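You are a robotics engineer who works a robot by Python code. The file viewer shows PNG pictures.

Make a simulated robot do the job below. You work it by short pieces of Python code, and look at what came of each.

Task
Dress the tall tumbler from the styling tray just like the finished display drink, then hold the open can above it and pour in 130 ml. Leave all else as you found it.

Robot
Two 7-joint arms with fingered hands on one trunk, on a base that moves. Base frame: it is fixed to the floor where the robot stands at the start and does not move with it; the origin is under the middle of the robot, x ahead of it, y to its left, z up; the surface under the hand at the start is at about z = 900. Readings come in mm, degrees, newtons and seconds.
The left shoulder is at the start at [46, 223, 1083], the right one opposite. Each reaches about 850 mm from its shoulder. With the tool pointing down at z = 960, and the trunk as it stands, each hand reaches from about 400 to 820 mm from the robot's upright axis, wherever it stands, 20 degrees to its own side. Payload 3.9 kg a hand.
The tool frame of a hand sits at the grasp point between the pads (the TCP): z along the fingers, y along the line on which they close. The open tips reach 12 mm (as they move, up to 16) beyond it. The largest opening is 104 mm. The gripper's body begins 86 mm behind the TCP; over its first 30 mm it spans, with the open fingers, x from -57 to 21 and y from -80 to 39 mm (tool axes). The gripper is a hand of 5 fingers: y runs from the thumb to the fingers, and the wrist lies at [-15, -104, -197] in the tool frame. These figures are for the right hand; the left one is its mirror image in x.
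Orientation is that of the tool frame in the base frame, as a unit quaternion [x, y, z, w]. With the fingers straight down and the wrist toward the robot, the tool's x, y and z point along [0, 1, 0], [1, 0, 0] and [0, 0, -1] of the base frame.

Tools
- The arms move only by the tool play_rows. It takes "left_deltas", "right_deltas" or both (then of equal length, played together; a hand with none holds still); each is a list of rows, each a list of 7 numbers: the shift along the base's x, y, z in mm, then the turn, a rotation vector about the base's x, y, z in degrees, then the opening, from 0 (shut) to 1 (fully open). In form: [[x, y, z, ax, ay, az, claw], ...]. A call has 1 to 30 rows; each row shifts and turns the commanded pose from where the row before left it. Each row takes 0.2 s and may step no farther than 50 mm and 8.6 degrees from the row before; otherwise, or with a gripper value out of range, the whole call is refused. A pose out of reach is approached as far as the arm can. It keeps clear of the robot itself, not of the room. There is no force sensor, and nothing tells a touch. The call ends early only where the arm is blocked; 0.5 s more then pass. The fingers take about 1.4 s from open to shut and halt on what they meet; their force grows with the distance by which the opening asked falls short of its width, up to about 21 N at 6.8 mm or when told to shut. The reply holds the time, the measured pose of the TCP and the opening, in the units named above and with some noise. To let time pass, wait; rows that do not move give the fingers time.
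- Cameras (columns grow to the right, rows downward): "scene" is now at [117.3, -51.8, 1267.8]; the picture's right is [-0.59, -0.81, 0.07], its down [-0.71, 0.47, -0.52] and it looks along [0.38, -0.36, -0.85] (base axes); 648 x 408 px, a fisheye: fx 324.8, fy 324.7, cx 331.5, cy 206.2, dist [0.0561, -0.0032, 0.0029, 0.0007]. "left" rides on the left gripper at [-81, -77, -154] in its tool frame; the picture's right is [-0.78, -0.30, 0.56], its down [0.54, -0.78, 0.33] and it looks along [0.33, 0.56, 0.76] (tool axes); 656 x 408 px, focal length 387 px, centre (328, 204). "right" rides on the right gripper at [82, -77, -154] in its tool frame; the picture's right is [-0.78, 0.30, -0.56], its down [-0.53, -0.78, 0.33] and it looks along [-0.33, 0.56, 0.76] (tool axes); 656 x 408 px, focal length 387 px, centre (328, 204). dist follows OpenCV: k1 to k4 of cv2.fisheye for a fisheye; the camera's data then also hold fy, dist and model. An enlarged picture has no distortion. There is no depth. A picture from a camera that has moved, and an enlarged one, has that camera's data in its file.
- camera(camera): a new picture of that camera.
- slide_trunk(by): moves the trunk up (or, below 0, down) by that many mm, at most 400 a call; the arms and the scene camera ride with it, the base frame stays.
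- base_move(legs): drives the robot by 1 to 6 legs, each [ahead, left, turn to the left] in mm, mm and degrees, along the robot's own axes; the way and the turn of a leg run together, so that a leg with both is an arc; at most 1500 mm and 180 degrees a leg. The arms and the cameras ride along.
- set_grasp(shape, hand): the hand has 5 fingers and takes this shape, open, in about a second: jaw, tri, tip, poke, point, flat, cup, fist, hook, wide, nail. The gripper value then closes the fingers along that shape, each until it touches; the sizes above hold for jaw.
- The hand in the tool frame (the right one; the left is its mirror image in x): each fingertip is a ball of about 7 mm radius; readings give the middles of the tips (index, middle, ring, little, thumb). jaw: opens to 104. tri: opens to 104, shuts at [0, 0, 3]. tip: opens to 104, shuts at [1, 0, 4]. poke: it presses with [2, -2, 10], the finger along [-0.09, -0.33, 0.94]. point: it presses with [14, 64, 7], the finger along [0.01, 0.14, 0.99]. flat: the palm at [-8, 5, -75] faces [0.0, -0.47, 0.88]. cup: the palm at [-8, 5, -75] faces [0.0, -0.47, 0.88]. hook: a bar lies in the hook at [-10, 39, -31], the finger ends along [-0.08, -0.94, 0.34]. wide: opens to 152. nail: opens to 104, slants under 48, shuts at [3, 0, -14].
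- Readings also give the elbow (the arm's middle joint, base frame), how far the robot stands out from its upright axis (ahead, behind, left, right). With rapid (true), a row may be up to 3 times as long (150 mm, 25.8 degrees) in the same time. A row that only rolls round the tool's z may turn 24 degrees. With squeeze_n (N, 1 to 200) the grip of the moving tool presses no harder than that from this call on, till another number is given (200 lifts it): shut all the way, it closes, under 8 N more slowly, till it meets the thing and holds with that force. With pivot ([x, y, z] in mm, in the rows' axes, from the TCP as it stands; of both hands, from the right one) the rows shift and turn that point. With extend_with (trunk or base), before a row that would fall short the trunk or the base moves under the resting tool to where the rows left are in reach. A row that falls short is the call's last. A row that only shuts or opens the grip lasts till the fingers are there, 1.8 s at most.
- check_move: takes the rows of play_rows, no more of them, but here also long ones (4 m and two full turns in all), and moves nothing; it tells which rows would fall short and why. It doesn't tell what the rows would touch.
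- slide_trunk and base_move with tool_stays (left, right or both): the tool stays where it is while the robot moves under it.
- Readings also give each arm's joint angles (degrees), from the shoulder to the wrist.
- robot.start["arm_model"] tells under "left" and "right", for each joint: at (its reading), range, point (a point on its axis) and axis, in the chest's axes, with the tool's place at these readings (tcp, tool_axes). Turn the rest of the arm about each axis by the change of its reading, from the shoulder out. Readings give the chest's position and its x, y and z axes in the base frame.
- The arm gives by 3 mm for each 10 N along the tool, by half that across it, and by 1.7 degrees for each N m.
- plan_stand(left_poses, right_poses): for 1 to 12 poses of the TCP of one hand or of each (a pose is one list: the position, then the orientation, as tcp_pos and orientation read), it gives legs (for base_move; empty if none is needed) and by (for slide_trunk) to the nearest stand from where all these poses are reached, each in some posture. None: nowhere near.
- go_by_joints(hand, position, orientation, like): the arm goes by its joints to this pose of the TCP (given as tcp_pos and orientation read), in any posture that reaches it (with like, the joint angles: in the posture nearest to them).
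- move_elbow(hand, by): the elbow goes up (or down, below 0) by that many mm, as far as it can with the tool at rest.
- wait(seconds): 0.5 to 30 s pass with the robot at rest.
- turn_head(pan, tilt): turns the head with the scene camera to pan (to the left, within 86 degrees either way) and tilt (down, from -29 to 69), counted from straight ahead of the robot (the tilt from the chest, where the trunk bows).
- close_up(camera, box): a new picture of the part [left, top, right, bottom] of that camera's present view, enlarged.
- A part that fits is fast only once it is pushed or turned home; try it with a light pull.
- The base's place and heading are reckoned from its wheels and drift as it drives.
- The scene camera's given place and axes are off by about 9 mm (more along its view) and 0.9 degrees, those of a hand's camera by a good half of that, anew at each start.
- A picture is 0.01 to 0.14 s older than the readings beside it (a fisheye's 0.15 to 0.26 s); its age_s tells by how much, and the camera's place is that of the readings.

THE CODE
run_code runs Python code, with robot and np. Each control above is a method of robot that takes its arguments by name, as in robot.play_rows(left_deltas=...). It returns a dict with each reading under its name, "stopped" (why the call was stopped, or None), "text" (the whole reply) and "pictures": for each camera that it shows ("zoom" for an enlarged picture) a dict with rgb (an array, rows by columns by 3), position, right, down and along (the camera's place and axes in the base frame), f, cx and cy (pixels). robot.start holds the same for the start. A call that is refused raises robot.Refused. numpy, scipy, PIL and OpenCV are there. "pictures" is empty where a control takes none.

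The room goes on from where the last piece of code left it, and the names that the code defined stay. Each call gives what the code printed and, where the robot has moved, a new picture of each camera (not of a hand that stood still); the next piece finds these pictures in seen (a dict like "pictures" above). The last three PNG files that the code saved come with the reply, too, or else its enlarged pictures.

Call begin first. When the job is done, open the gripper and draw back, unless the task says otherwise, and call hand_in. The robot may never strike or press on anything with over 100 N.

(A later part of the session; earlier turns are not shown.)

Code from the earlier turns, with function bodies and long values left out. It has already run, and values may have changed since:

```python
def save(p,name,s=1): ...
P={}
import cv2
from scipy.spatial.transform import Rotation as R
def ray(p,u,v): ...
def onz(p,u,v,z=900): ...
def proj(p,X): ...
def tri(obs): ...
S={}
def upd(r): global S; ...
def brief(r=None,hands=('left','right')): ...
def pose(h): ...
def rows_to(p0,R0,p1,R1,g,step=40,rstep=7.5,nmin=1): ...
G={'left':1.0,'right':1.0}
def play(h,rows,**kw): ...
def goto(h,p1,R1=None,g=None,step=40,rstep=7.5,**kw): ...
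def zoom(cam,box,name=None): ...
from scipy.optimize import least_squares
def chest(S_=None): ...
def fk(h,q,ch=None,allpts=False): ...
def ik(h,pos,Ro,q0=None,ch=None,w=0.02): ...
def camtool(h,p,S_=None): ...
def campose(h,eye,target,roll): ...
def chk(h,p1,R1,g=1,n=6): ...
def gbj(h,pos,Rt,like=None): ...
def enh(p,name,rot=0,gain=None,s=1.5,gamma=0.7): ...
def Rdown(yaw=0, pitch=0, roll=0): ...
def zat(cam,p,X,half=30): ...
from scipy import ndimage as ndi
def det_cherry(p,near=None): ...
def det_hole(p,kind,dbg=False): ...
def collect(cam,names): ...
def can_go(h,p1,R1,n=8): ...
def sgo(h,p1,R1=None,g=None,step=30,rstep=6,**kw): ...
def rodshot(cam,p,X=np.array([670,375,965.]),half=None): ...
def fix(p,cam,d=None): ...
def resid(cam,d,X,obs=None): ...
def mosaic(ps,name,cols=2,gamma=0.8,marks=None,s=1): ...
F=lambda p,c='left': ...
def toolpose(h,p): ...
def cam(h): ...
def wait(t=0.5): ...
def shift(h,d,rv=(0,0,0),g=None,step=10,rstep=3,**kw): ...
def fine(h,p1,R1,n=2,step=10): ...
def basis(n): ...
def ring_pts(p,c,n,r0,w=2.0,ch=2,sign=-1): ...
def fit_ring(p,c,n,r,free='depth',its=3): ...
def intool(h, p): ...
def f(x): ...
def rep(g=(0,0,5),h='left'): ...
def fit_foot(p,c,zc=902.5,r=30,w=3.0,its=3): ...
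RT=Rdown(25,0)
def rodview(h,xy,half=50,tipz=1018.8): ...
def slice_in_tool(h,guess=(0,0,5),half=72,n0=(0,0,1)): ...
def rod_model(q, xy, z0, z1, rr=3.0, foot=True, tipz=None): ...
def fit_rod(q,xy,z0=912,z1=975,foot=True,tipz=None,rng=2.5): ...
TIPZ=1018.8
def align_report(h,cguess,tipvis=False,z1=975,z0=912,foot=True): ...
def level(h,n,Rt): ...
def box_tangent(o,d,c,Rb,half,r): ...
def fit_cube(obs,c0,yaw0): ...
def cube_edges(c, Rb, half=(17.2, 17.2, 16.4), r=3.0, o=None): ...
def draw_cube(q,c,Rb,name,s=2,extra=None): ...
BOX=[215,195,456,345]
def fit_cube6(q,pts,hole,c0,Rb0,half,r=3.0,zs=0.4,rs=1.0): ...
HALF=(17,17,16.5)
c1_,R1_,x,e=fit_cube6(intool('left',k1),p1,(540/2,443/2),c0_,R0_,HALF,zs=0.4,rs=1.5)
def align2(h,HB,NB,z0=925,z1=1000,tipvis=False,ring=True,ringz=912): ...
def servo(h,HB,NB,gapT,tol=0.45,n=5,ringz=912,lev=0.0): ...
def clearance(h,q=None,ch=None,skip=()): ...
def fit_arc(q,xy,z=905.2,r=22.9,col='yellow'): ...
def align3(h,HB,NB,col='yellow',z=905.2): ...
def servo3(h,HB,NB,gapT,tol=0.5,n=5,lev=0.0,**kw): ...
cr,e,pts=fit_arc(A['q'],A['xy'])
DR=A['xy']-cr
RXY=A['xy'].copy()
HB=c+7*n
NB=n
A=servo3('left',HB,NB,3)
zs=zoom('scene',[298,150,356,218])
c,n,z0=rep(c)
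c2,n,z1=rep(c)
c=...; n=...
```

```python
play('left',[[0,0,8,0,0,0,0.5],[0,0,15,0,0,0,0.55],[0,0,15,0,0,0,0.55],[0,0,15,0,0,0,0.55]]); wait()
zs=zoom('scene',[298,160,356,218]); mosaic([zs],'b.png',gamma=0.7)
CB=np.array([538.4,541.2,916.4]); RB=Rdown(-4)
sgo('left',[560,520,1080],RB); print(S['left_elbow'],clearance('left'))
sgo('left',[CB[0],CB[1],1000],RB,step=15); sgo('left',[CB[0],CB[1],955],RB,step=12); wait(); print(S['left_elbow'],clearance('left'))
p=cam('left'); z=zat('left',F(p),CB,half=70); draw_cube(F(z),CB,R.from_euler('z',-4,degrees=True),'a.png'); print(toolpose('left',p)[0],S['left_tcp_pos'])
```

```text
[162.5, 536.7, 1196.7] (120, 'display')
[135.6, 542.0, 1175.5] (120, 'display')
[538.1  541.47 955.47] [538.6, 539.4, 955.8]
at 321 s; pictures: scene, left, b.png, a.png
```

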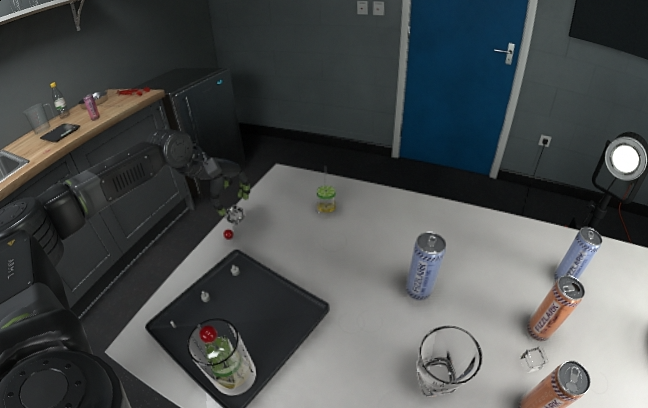

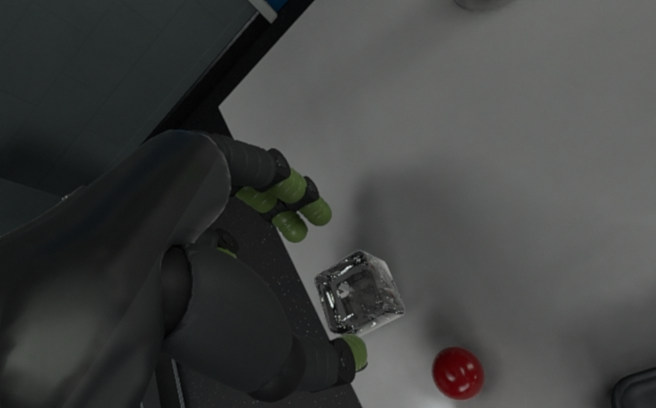

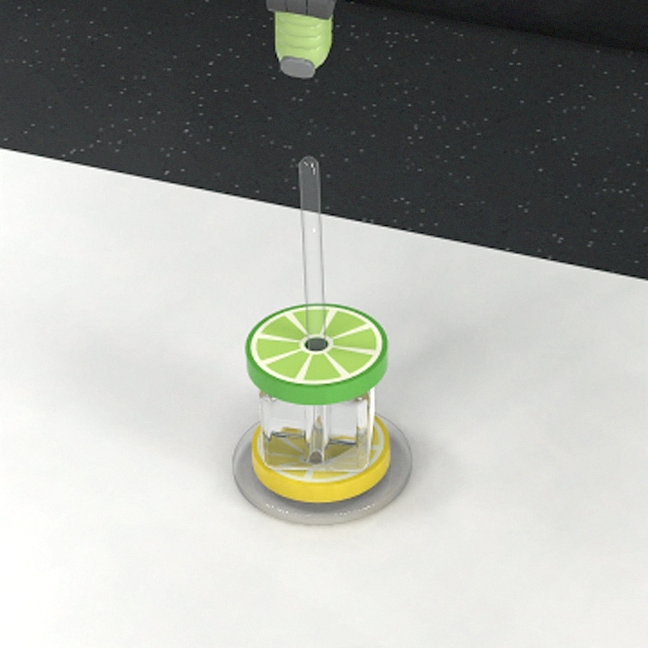

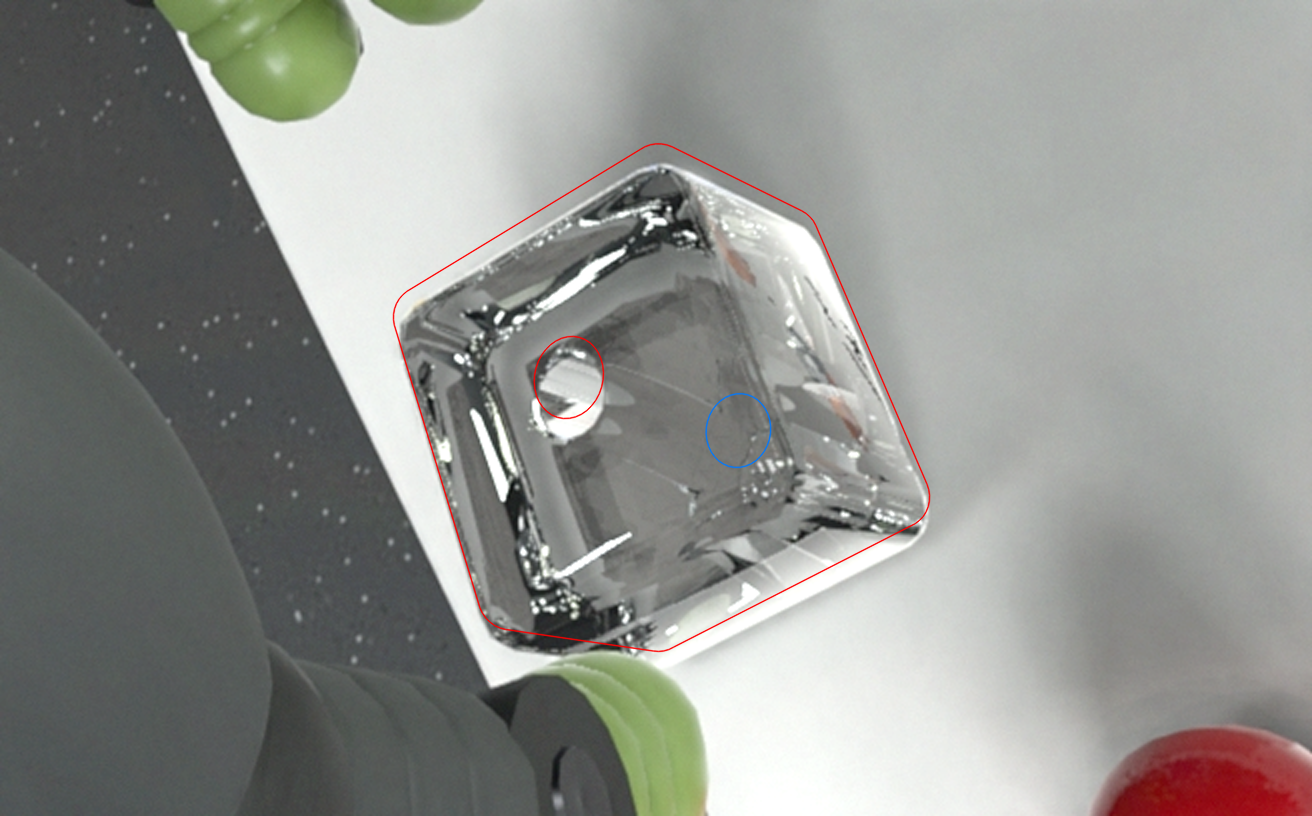

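```python
zc=zoom('left',[404,338,513,406]); P['ch1']=zc
shift('left',[-1.5,0,-29.5],g=0.5,step=6); wait()
k0=zoom('left',BOX); t0,Rt0=toolpose('left',k0); print(t0,S['left_tcp_pos'])
play('left',[[0,0,0,0,0,0,0.40]]); play('left',[[0,0,0,0,0,0,0.0]],squeeze_n=6); wait()
print(S['left_grip_width'],S['left_fingertips'])
shift('left',[0,0,30],step=6); wait()
k1=zoom('left',BOX); print(S['left_grip_width'],S['left_fingertips'])
draw_cube(intool('left',k0),c1_,R1_,'a.png'); draw_cube(intool('left',k1),c1_,R1_,'b.png'); mosaic([zc],'c.png')
```

```text
[537.36 542.26 925.2 ] [536.9, 541.5, 926.0]
30.8 [[-9.6, 20.3, 4.3], [9.1, 21.3, 3.2], [24.3, -7.2, -62.5], [35.5, -7.0, -66.3], [0.5, -23.7, 3.0]]
30.8 [[-9.6, 20.3, 4.3], [9.1, 21.3, 3.2], [24.6, -4.6, -64.4], [37.1, -6.0, -71.4], [0.5, -23.7, 3.0]]
at 328 s; pictures: scene, left, a.png, b.png, c.png
```

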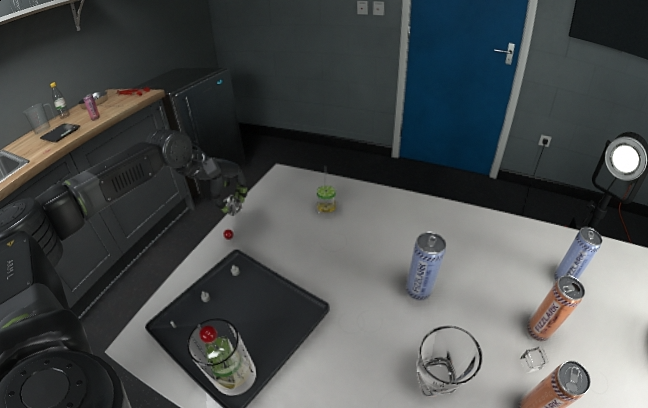

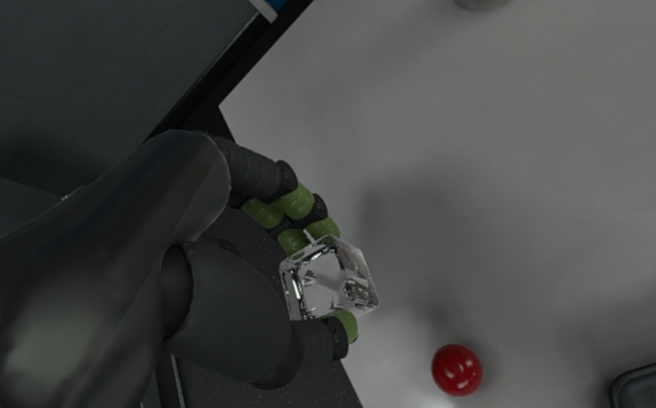

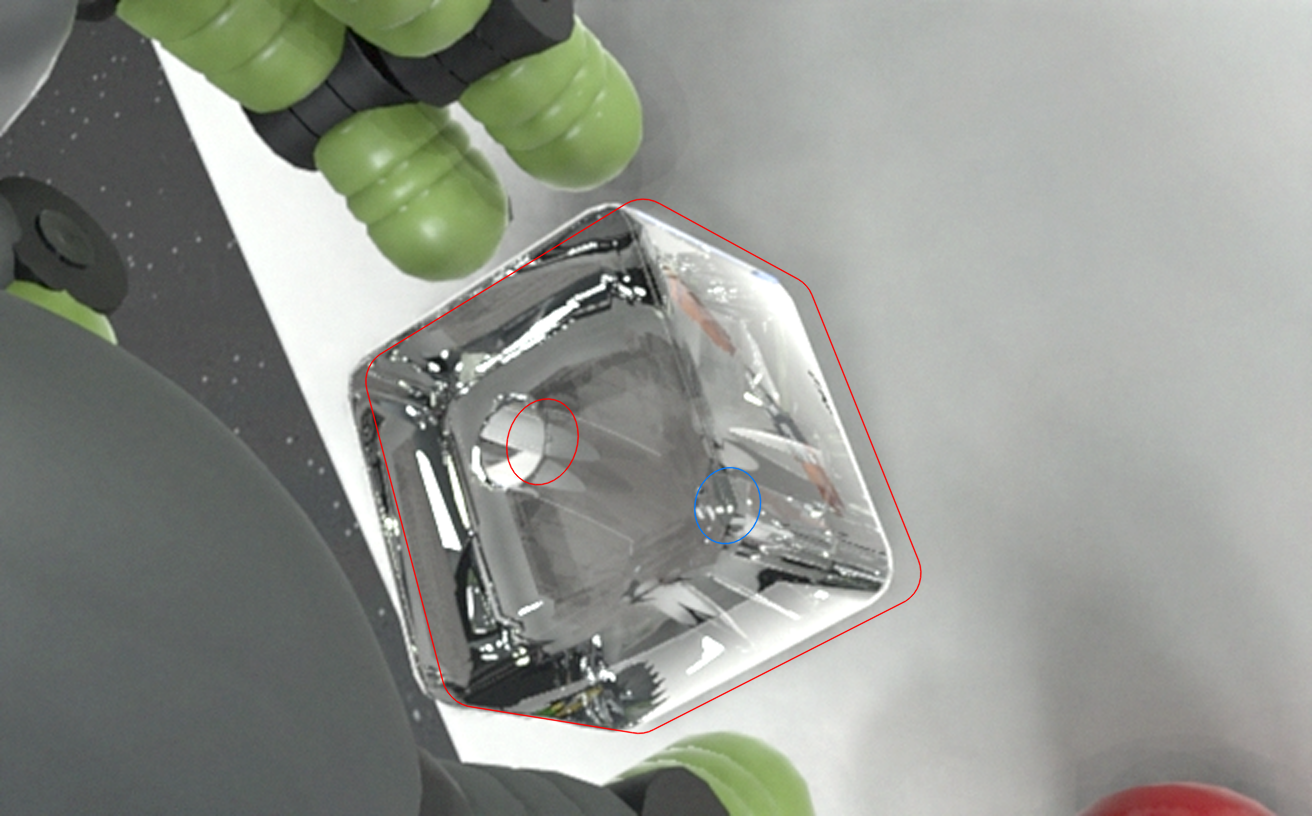

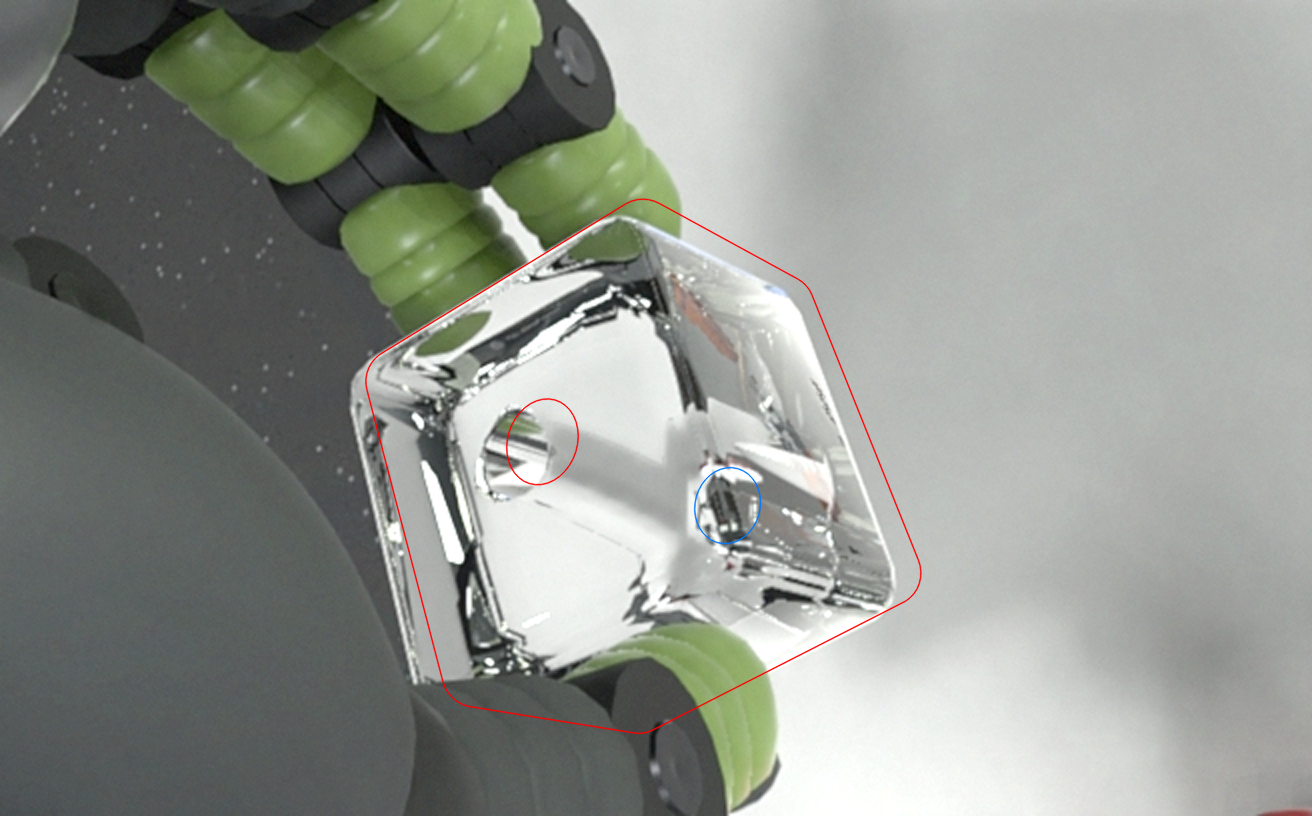

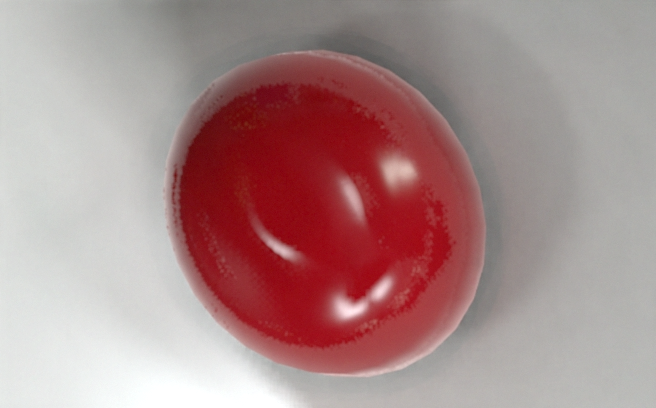

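```python
p0=np.array([(360,365),(480,283),(598,206),(625,206),(700,243),(780,281),(797,310),(845,440),(888,560),(878,598),(760,662),(640,724),(610,727),(450,702),(422,680),(385,540),(350,395)])/2
p1=np.array([(360,372),(490,292),(608,218),(625,217),(700,250),(785,292),(803,320),(850,450),(892,568),(885,608),(790,660),(351,400),(385,545),(412,675)])/2
ct=Rt0.inv().apply(CB-t0); Rb=Rt0.inv()*R.from_euler('z',-4,degrees=True)
c0_,R0_,x,e=fit_cube6(intool('left',k0),p0,(512/2,441/2),ct,Rb,HALF,zs=0.8,rs=0.3); print(c0_,x,e)
c1_,R1_,x,e=fit_cube6(intool('left',k1),p1,(516/2,452/2),c0_,R0_,HALF,zs=0.4,rs=1.0); print(c1_,x,e)
HB=c1_+R1_.apply([0,0,-16.5]); NB=R1_.apply([0,0,-1]); print('hole bottom in tool',HB,NB.round(3).tolist())
sgo('left',[560,510,1105],Rdown(5),step=15)
tgt=np.array([RXY[0],RXY[1],TIPZ+3+52])-RT.apply(HB)
sgo('left',tgt,RT,step=15,rstep=2); wait(); print(clearance('left'))
k2=zoom('left',BOX); draw_cube(intool('left',k2),c1_,R1_,'a.png')
A=align2('left',HB,NB,z0=990,z1=1012,tipvis=True,ringz=952.5); mosaic([A['z']],'b.png',marks=[A['uv'][::3]],s=2)
```

```text
[ 0.61  0.91 10.01] [ 1.64 -0.2   1.22  0.17  0.02  0.43] 0.4454467171619614
[ 0.7  -0.17 10.03] [ 0.08 -1.08  0.02  0.05 -0.07  1.21] 0.30299052422302797
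hole bottom in tool [ 0.63 -0.22 26.53] [-0.004, -0.003, 1.0]
(98, 'display')
rod [679.85 362.55] (score 2.46) off [-2.02  0.18] | ring [680.15 363.16 950.29] e 0.024 off [-1.71  0.78] | gap 51.9 tilt [0.11 0.48]
at 334 s; pictures: scene, left, a.png, b.png
```

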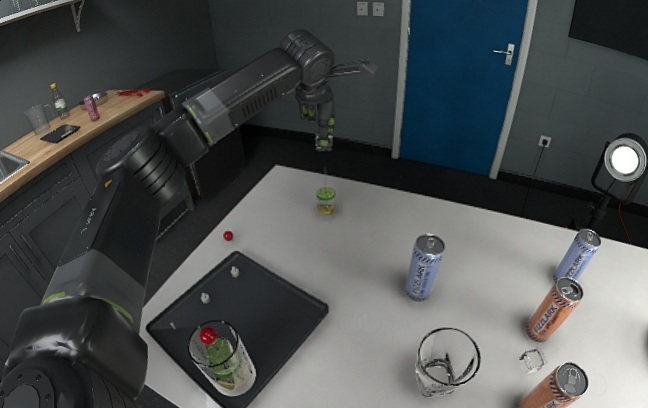

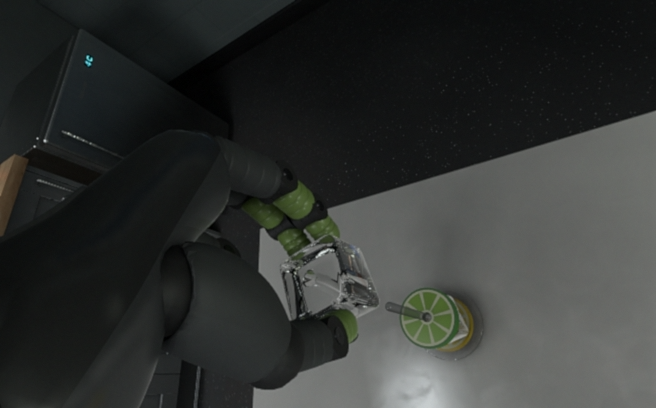

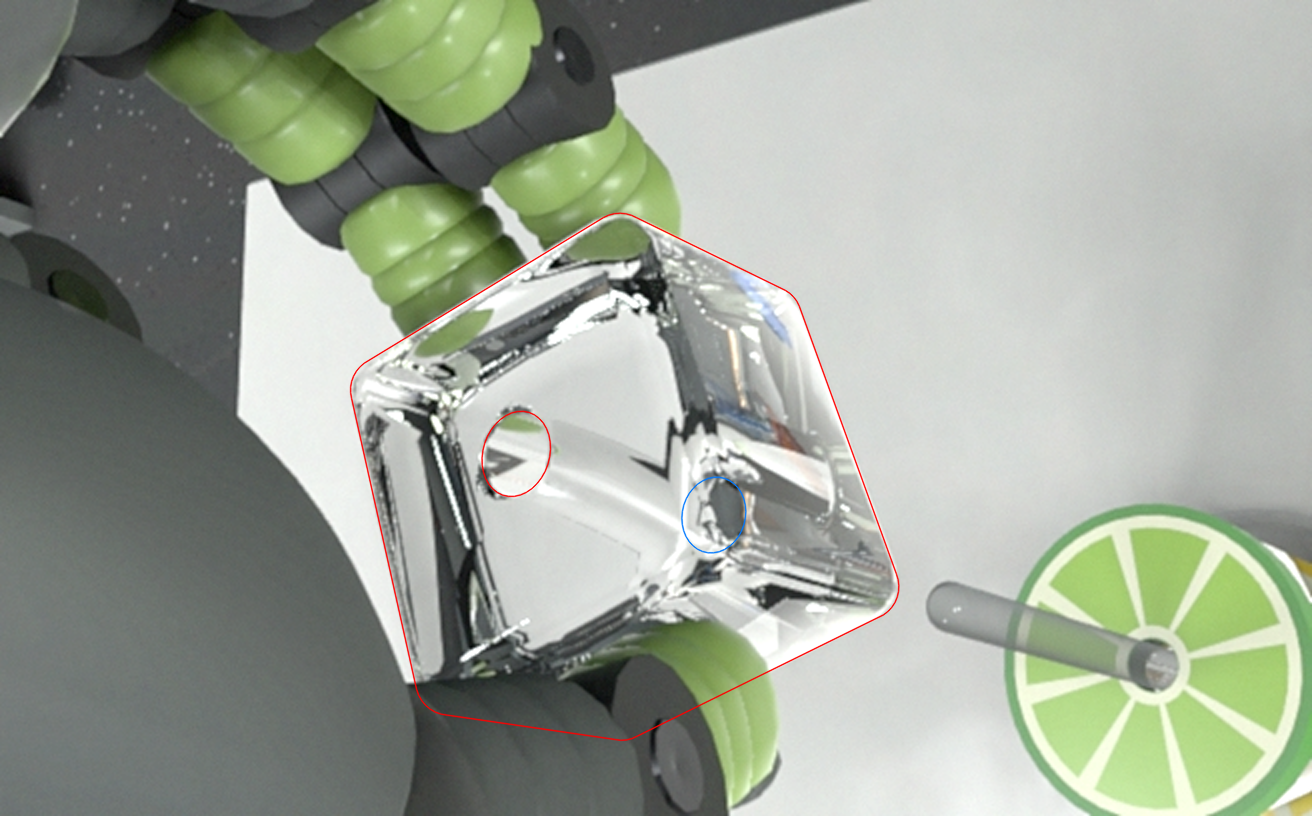

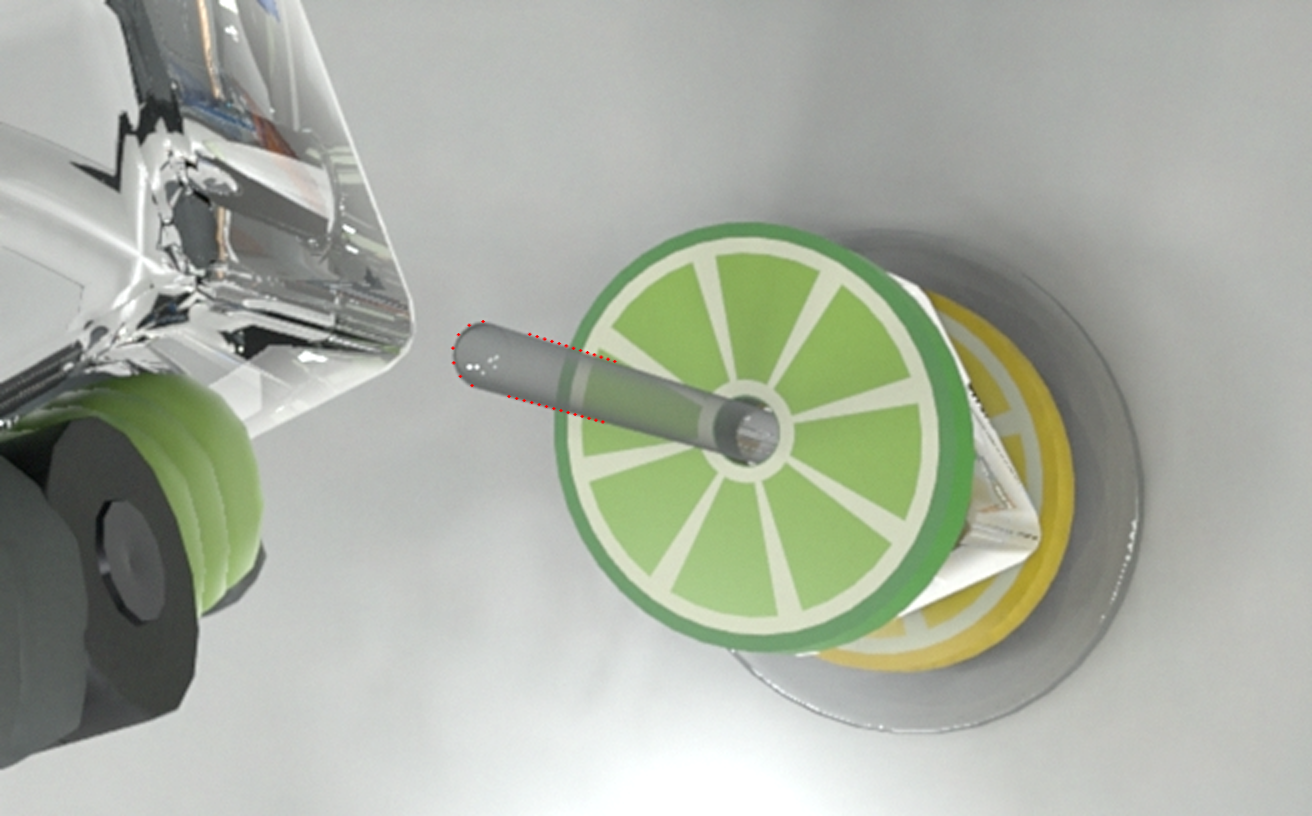

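```python
HALF=(17,17,16)
c0_,R0_,x,e=fit_cube6(intool('left',k0),p0,(512/2,441/2),ct+[0,0,0.4],Rb,HALF,zs=0.6,rs=0.3); print(c0_,x,e)
c1_,R1_,x,e=fit_cube6(intool('left',k1),p1,(516/2,452/2),c0_,R0_,HALF,zs=0.4,rs=1.0); print(c1_,x,e)
HB=c1_+R1_.apply([0,0,-16]); NB=R1_.apply([0,0,-1]); print('hole bottom in tool',HB,NB.round(3).tolist())
DR=np.array([-0.15,-0.3])
A=servo('left',HB,NB,12,ringz=951,n=3)
A=servo('left',HB,NB,4,ringz=951,n=4)
A=align2('left',HB,NB,z0=960,z1=990,ringz=951)
zs=zoom('scene',[298,150,356,218]); mosaic([zs],'a.png',s=1.5,gamma=0.7)
```

```text
[0.2  0.54 9.06] [ 1.23 -0.57 -0.13  0.32 -0.16  0.43] 0.3020610260758878
[ 0.19 -0.69  8.88] [-0.01 -1.23 -0.19  0.37 -0.31  1.07] 0.2553183240931518
hole bottom in tool [ 0.01 -0.87 24.87] [-0.012, -0.011, 1.0]
rod [679.35 360.9 ] (score 2.50) off [-2.19 -0.65] | ring [680.16 363.19 950.21] e 0.026 off [-1.38  1.64] | gap 53.5 tilt [0.36 1.06]
rod [679.8 362.2] (score 2.50) off [-0.92 -2.22] | ring [680.35 363.59 950.9 ] e 0.024 off [-0.37 -0.83] | gap 11.1 tilt [0.37 0.92]
rod [679.7  361.65] (score 2.50) off [-0.29 -1.56] | ring [680.22 362.78 951.3 ] e 0.023 off [ 0.23 -0.43] | gap 11.6 tilt [0.37 1.03]
rod [678.9 362.1] (score 2.50) off [-0.43 -0.54] | ring [679.48 363.42 950.86] e 0.024 off [0.14 0.79] | gap 12.2 tilt [0.42 1.05]
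rod [677.6 360.9] (score 2.12) off [-0.48 -1.68] | ring [678.82 364.06 950.37] e 0.022 off [0.74 1.48] | gap 2.6 tilt [0.44 0.98]
rod [678.7  360.25] (score 2.05) off [ 0.2  -1.42] | ring [679.49 362.1  951.69] e 0.019 off [1.   0.43] | gap 3.9 tilt [0.32 1.01]
rod [678.7 360.4] (score 2.44) off [-0.22 -1.47] | ring [679.53 362.03 951.85] e 0.017 off [0.61 0.16] | gap 4.0 tilt [0.31 1.01]
rod [679.2  360.55] (score 2.41) off [-1.23 -1.67] | ring [680.14 363.13 950.81] e 0.015 off [-0.29  0.92] | gap 3.0 tilt [0.32 1.06]
at 345 s; pictures: scene, left, a.png
```

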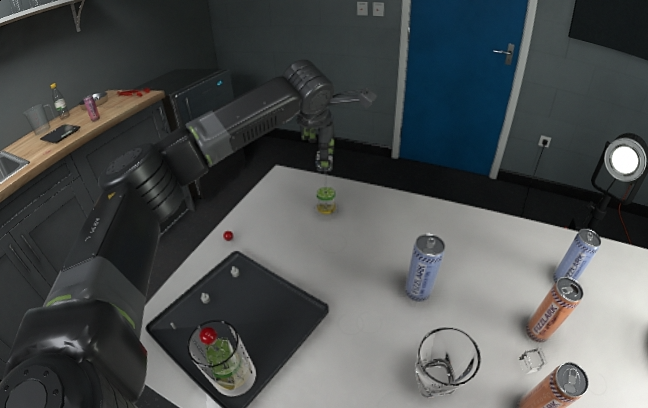

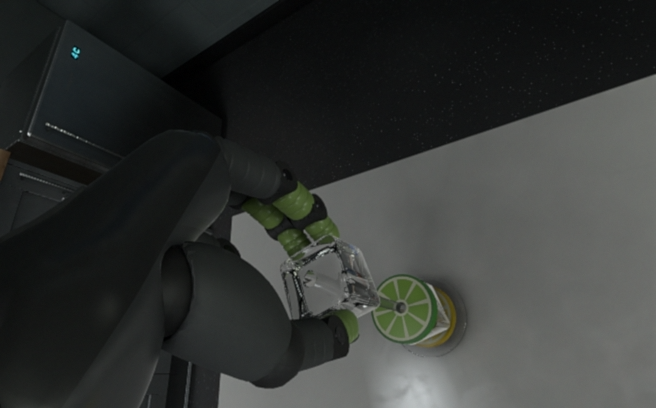

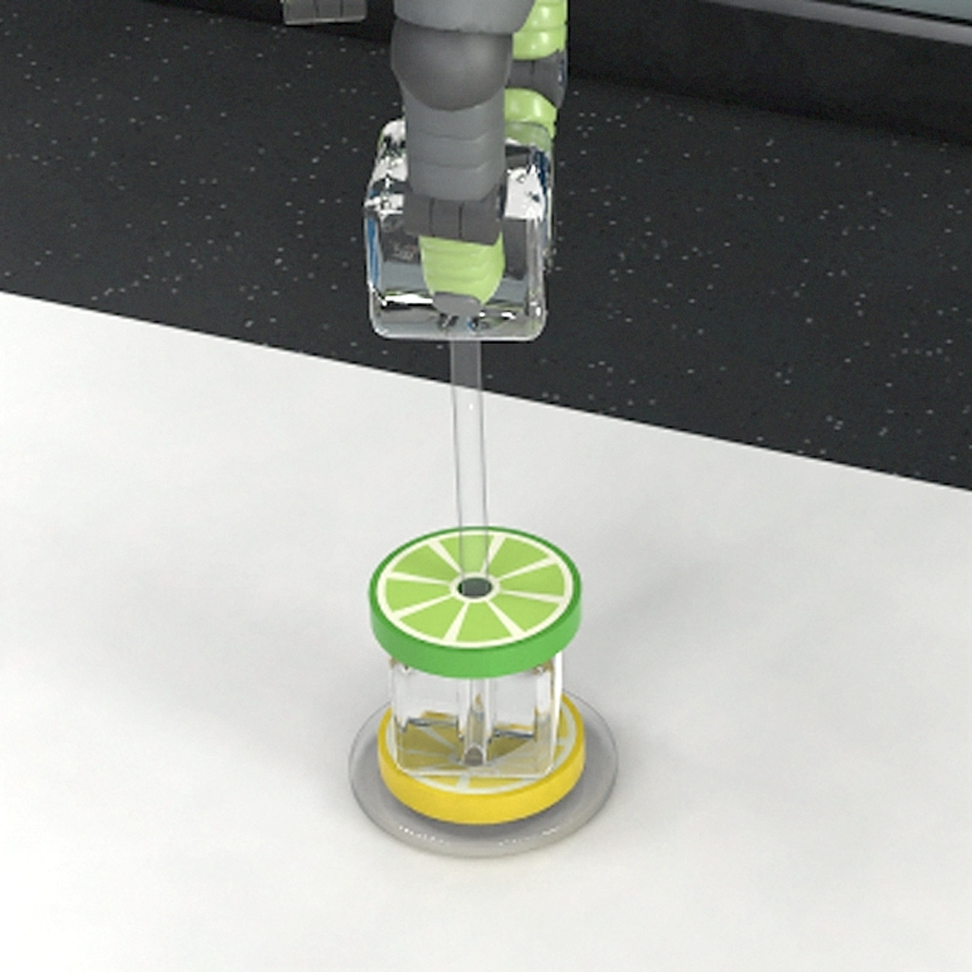

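```python
shift('left',[-0.2,0.1,-8],step=1.5); wait(); k3=zoom('left',BOX); zs1=zoom('scene',[298,150,356,218]); print(S['left_tcp_pos'],S['left_grip_width'])
draw_cube(intool('left',k3),c1_,R1_,'b.png',s=1); mosaic([zs1],'a.png',gamma=0.7)
```

```text
[682.3, 364.0, 1041.9] 29.6
at 347 s; pictures: scene, left, b.png, a.png
```

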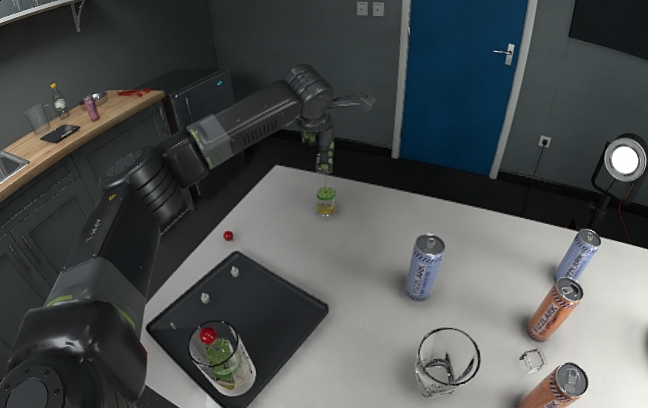

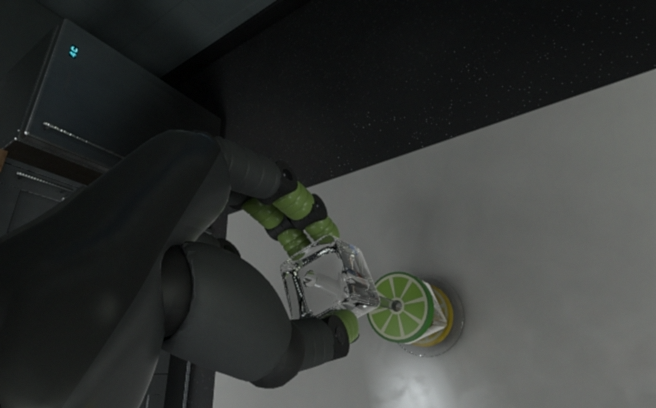

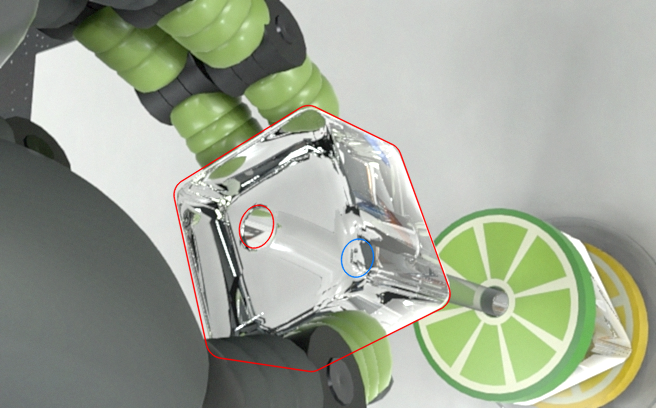

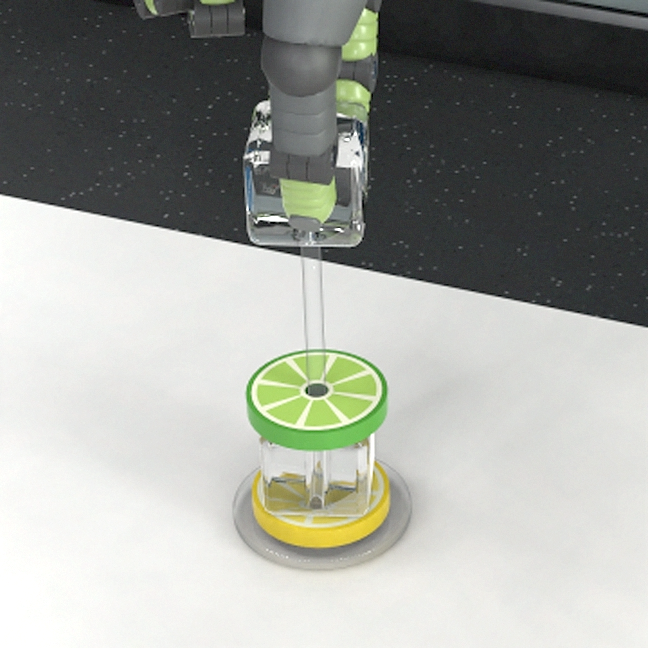

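```python
shift('left',[0,0,-15],step=2); wait(); k3=zoom('left',BOX); print(S['left_tcp_pos'],S['left_grip_width'])
if S['left_tcp_pos'][2]<1029:
    shift('left',[0,0,-49],step=2.5); wait(); k4=zoom('left',BOX); print(S['left_tcp_pos'],S['left_grip_width'],clearance('left'))
    play('left',[[0,0,0,0,0,0,0.48]]); wait()
    shift('left',[0,0,95],step=12); wait()
    zs1=zoom('scene',[298,160,356,218]); mosaic([zs1],'a.png',s=1.5,gamma=0.7); mosaic([k3,k4],'b.png')
```

```text
[679.9, 364.2, 1026.1] 30.3
[682.0, 363.2, 975.9] 31.7 (70, 'display')
at 359 s; pictures: scene, left, a.png, b.png
```

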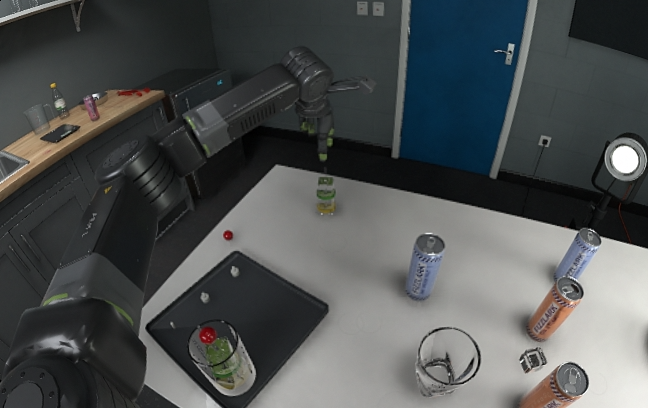

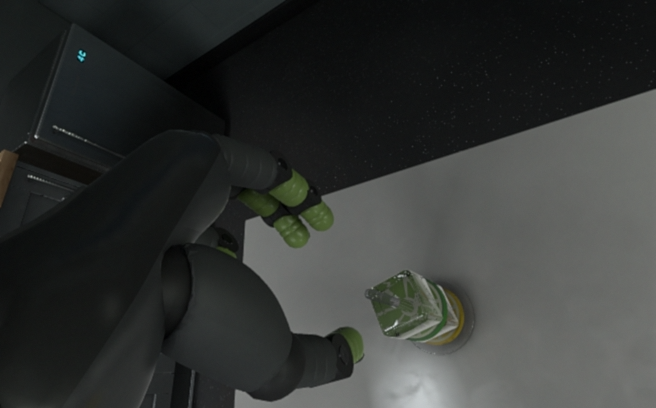

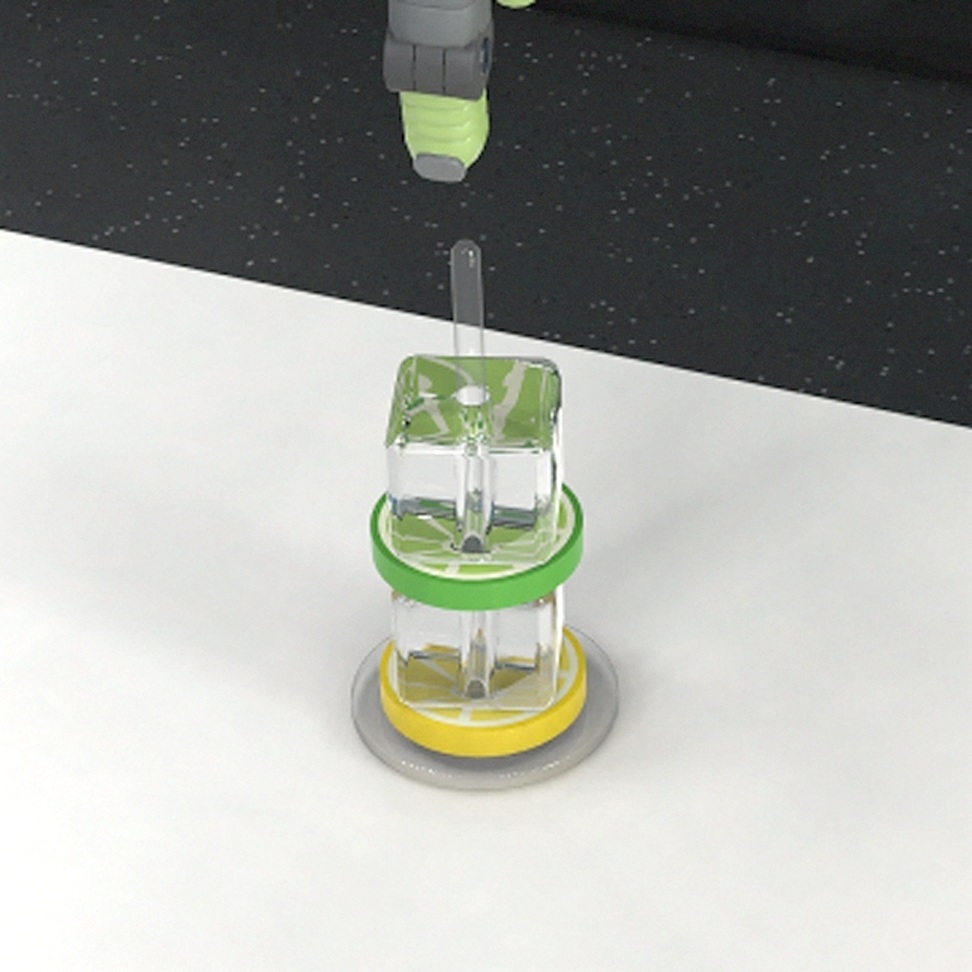

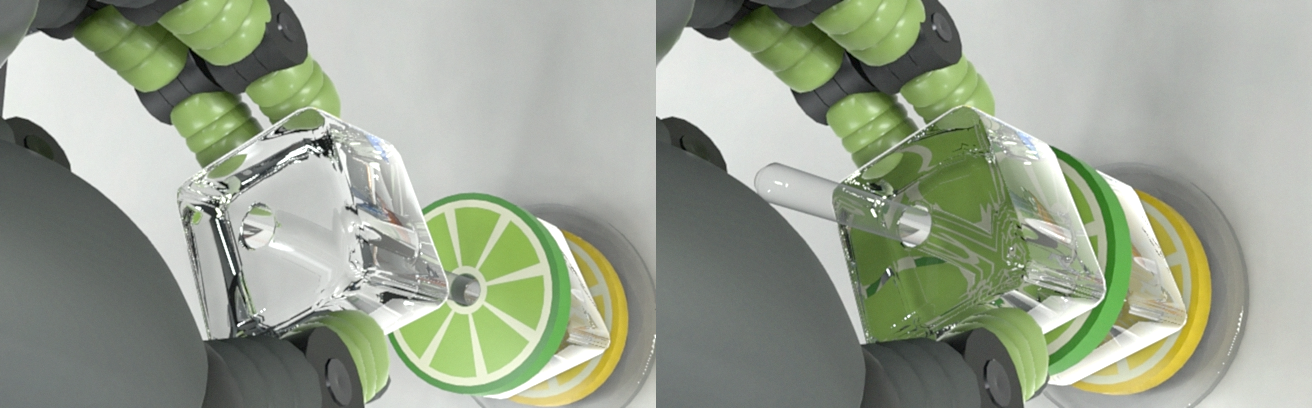

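```python
ch0=chest()
for bx in (0,-50,-100):
  for dz in (0,40):
    chx=(ch0[0]+[bx,0,dz],ch0[1])
    for yaw in (-30,-60,-90):
        out=[]
        for zt in (1150,1030):
            q,e1,e2=ik('left',np.array([260,-170,zt]),Rdown(yaw),q0=[110,10,-70,100,70,-100,40],ch=chx); out.append((q.round().astype(int).tolist(),round(e1+e2),fk('left',q,chx,allpts=True)[2][3].round().tolist()))
        print(bx,dz,yaw,out)
```

```text
0 0 -30 [([133, -7, -83, 114, 90, -77, 98], 0, [304.0, 163.0, 1413.0]), ([115, -14, -94, 120, 69, -81, 110], 0, [350.0, 125.0, 1322.0])]
0 0 -60 [([121, 0, -80, 116, 87, -67, 66], 0, [346.0, 204.0, 1364.0]), ([103, -4, -91, 123, 63, -69, 75], 0, [381.0, 182.0, 1265.0])]
0 0 -90 [([110, 3, -77, 111, 98, -62, 25], 0, [372.0, 219.0, 1309.0]), ([94, 2, -86, 118, 76, -60, 31], 0, [390.0, 214.0, 1212.0])]
0 40 -30 [([129, -10, -87, 117, 84, -77, 103], 0, [317.0, 150.0, 1433.0]), ([104, -15, -97, 120, 60, -86, 111], 0, [366.0, 118.0, 1307.0])]
0 40 -60 [([117, -1, -84, 120, 80, -66, 70], 0, [357.0, 196.0, 1380.0]), ([94, -4, -94, 123, 54, -73, 74], 0, [388.0, 180.0, 1251.0])]
0 40 -90 [([106, 2, -80, 115, 91, -60, 28], 0, [380.0, 218.0, 1324.0]), ([85, 2, -88, 118, 68, -61, 30], 0, [389.0, 214.0, 1206.0])]
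-50 0 -30 [([127, -4, -86, 110, 87, -77, 90], 0, [275.0, 179.0, 1391.0]), ([110, -9, -95, 116, 66, -80, 101], 0, [317.0, 154.0, 1299.0])]
-50 0 -60 [([116, 2, -81, 111, 87, -67, 57], 0, [309.0, 218.0, 1340.0]), ([99, 1, -90, 117, 64, -68, 64], 0, [337.0, 207.0, 1242.0])]
-50 0 -90 [([106, 4, -76, 105, 99, -64, 15], 0, [328.0, 227.0, 1288.0]), ([91, 4, -84, 111, 80, -60, 19], 0, [341.0, 229.0, 1197.0])]
-50 40 -30 [([123, -6, -89, 113, 81, -76, 95], 0, [288.0, 170.0, 1409.0]), ([101, -9, -97, 116, 57, -83, 101], 0, [328.0, 150.0, 1289.0])]
-50 40 -60 [([112, 2, -85, 114, 80, -66, 60], 0, [319.0, 214.0, 1355.0]), ([91, 0, -92, 117, 56, -70, 63], 0, [340.0, 206.0, 1234.0])]
-50 40 -90 [([102, 4, -79, 108, 93, -62, 17], 0, [335.0, 228.0, 1302.0]), ([84, 4, -86, 111, 73, -61, 18], 0, [338.0, 229.0, 1197.0])]
-100 0 -30 [([123, -2, -87, 104, 84, -76, 82], 0, [241.0, 191.0, 1370.0]), ([106, -5, -95, 110, 64, -78, 91], 0, [278.0, 177.0, 1277.0])]
-100 0 -60 [([112, 4, -82, 104, 87, -67, 47], 0, [268.0, 226.0, 1319.0]), ([96, 3, -88, 110, 66, -66, 53], 0, [290.0, 223.0, 1223.0])]
-100 0 -90 [([104, 4, -76, 96, 101, -66, 6], 0, [282.0, 228.0, 1273.0]), ([89, 5, -82, 102, 84, -61, 8], 0, [290.0, 234.0, 1186.0])]
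-100 40 -30 [([118, -3, -90, 107, 78, -76, 86], 0, [254.0, 186.0, 1385.0]), ([98, -5, -96, 111, 56, -80, 91], 0, [286.0, 175.0, 1271.0])]
-100 40 -60 [([108, 4, -84, 107, 80, -66, 50], 0, [277.0, 225.0, 1332.0]), ([88, 3, -89, 110, 59, -67, 53], 0, [290.0, 223.0, 1220.0])]
-100 40 -90 [([99, 5, -78, 99, 96, -64, 7], 0, [287.0, 231.0, 1287.0]), ([83, 5, -84, 103, 78, -61, 7], 0, [287.0, 235.0, 1191.0])]
at 359 s; pictures: none, as the robot has not moved
```

```python
sgo('left',[620,300,1160],Rdown(10))
upd(robot.slide_trunk(by=35))
upd(robot.base_move(legs=[[-55,0,0]])); print(S['robot x, y, heading'],S['chest position'],S['stopped'])
upd(robot.turn_head(pan=-20,tilt=55))
ok=sgo('left',[450,50,1200],Rdown(-45)); brief(hands=['left'])
t=chk('left',[262,-170,1160],Rdown(-60),g=G['left'])
```

```text
[-3.4, -1.7, -0.1] [-36.5, -0.7, 1236.1] None
t 367.0 stopped None
left [452.2, 49.0, 1200.3] [0.924, 0.383, 0.0, -0.001] w 49.4 J [77.8, 22.4, -41.1, 102.6, 69.2, -101.0, 20.1] elb [308.0, 335.0, 1186.8]
every row is in reach
left fingertips at the last pose, as now bent (base frame): [[269.0, -201.0, 1156.0], [283.0, -193.0, 1156.0], [279.0, -150.0, 1215.0], [288.0, -143.0, 1222.0], [244.0, -140.0, 1156.0]]
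at 367 s; pictures: scene, right, left
```

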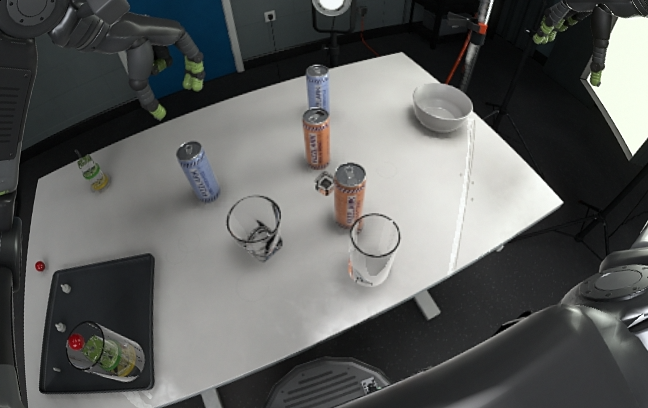

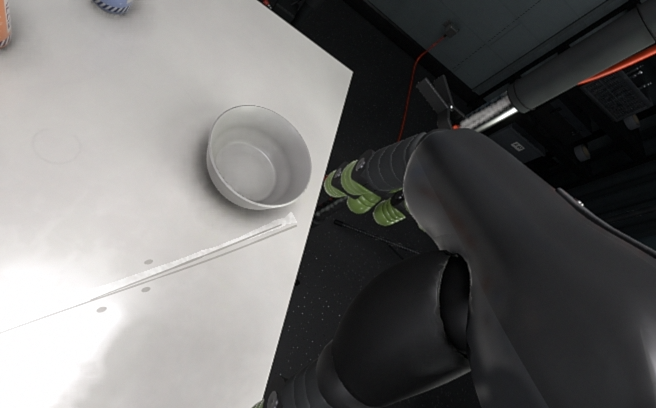

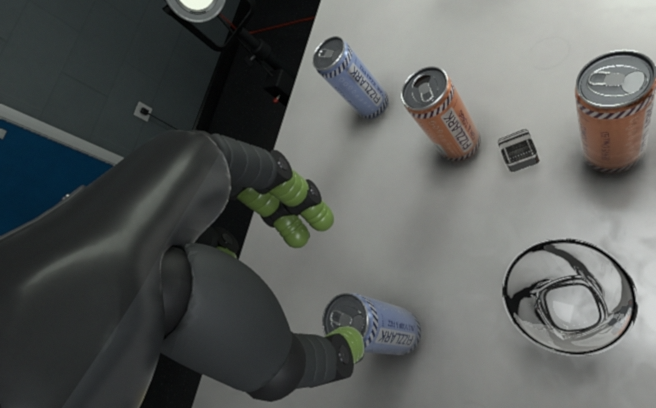

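```python
TU=[]
pc=cam('left'); CANV=[zat('left',F(pc),np.array([538,-168,1033]),half=40)]
for pos,Rt in (([330,-60,1170],Rdown(-60)),([262,-170,1160],Rdown(-60)),([262,-170,1080],Rdown(-60))):
    if sgo('left',pos,Rt,step=20) is None: break
    wait(); print(S['left_joint angles'],S['left_elbow'],clearance('left'))
    p=cam('left'); q=F(p); Xc=np.array([260,-170,985]); TU.append(zat('left',q,Xc,half=min(200,80*q['f']/np.linalg.norm(Xc-q['position']))))
for i,z in enumerate(TU): mosaic([z],'abc'[i]+'.png',s=2)
```

```text
[77.9, 12.4, -50.8, 117.6, 71.4, -98.1, 33.0] [322.7, 278.8, 1181.5] (79, 'display')
[91.4, -2.6, -66.3, 112.1, 69.9, -89.1, 51.3] [330.2, 190.8, 1248.2] (139, 'display')
[84.6, 0.6, -79.0, 116.2, 59.7, -80.2, 53.9] [329.0, 209.3, 1211.7] (116, 'display')
at 374 s; pictures: scene, left, a.png, b.png, c.png
```

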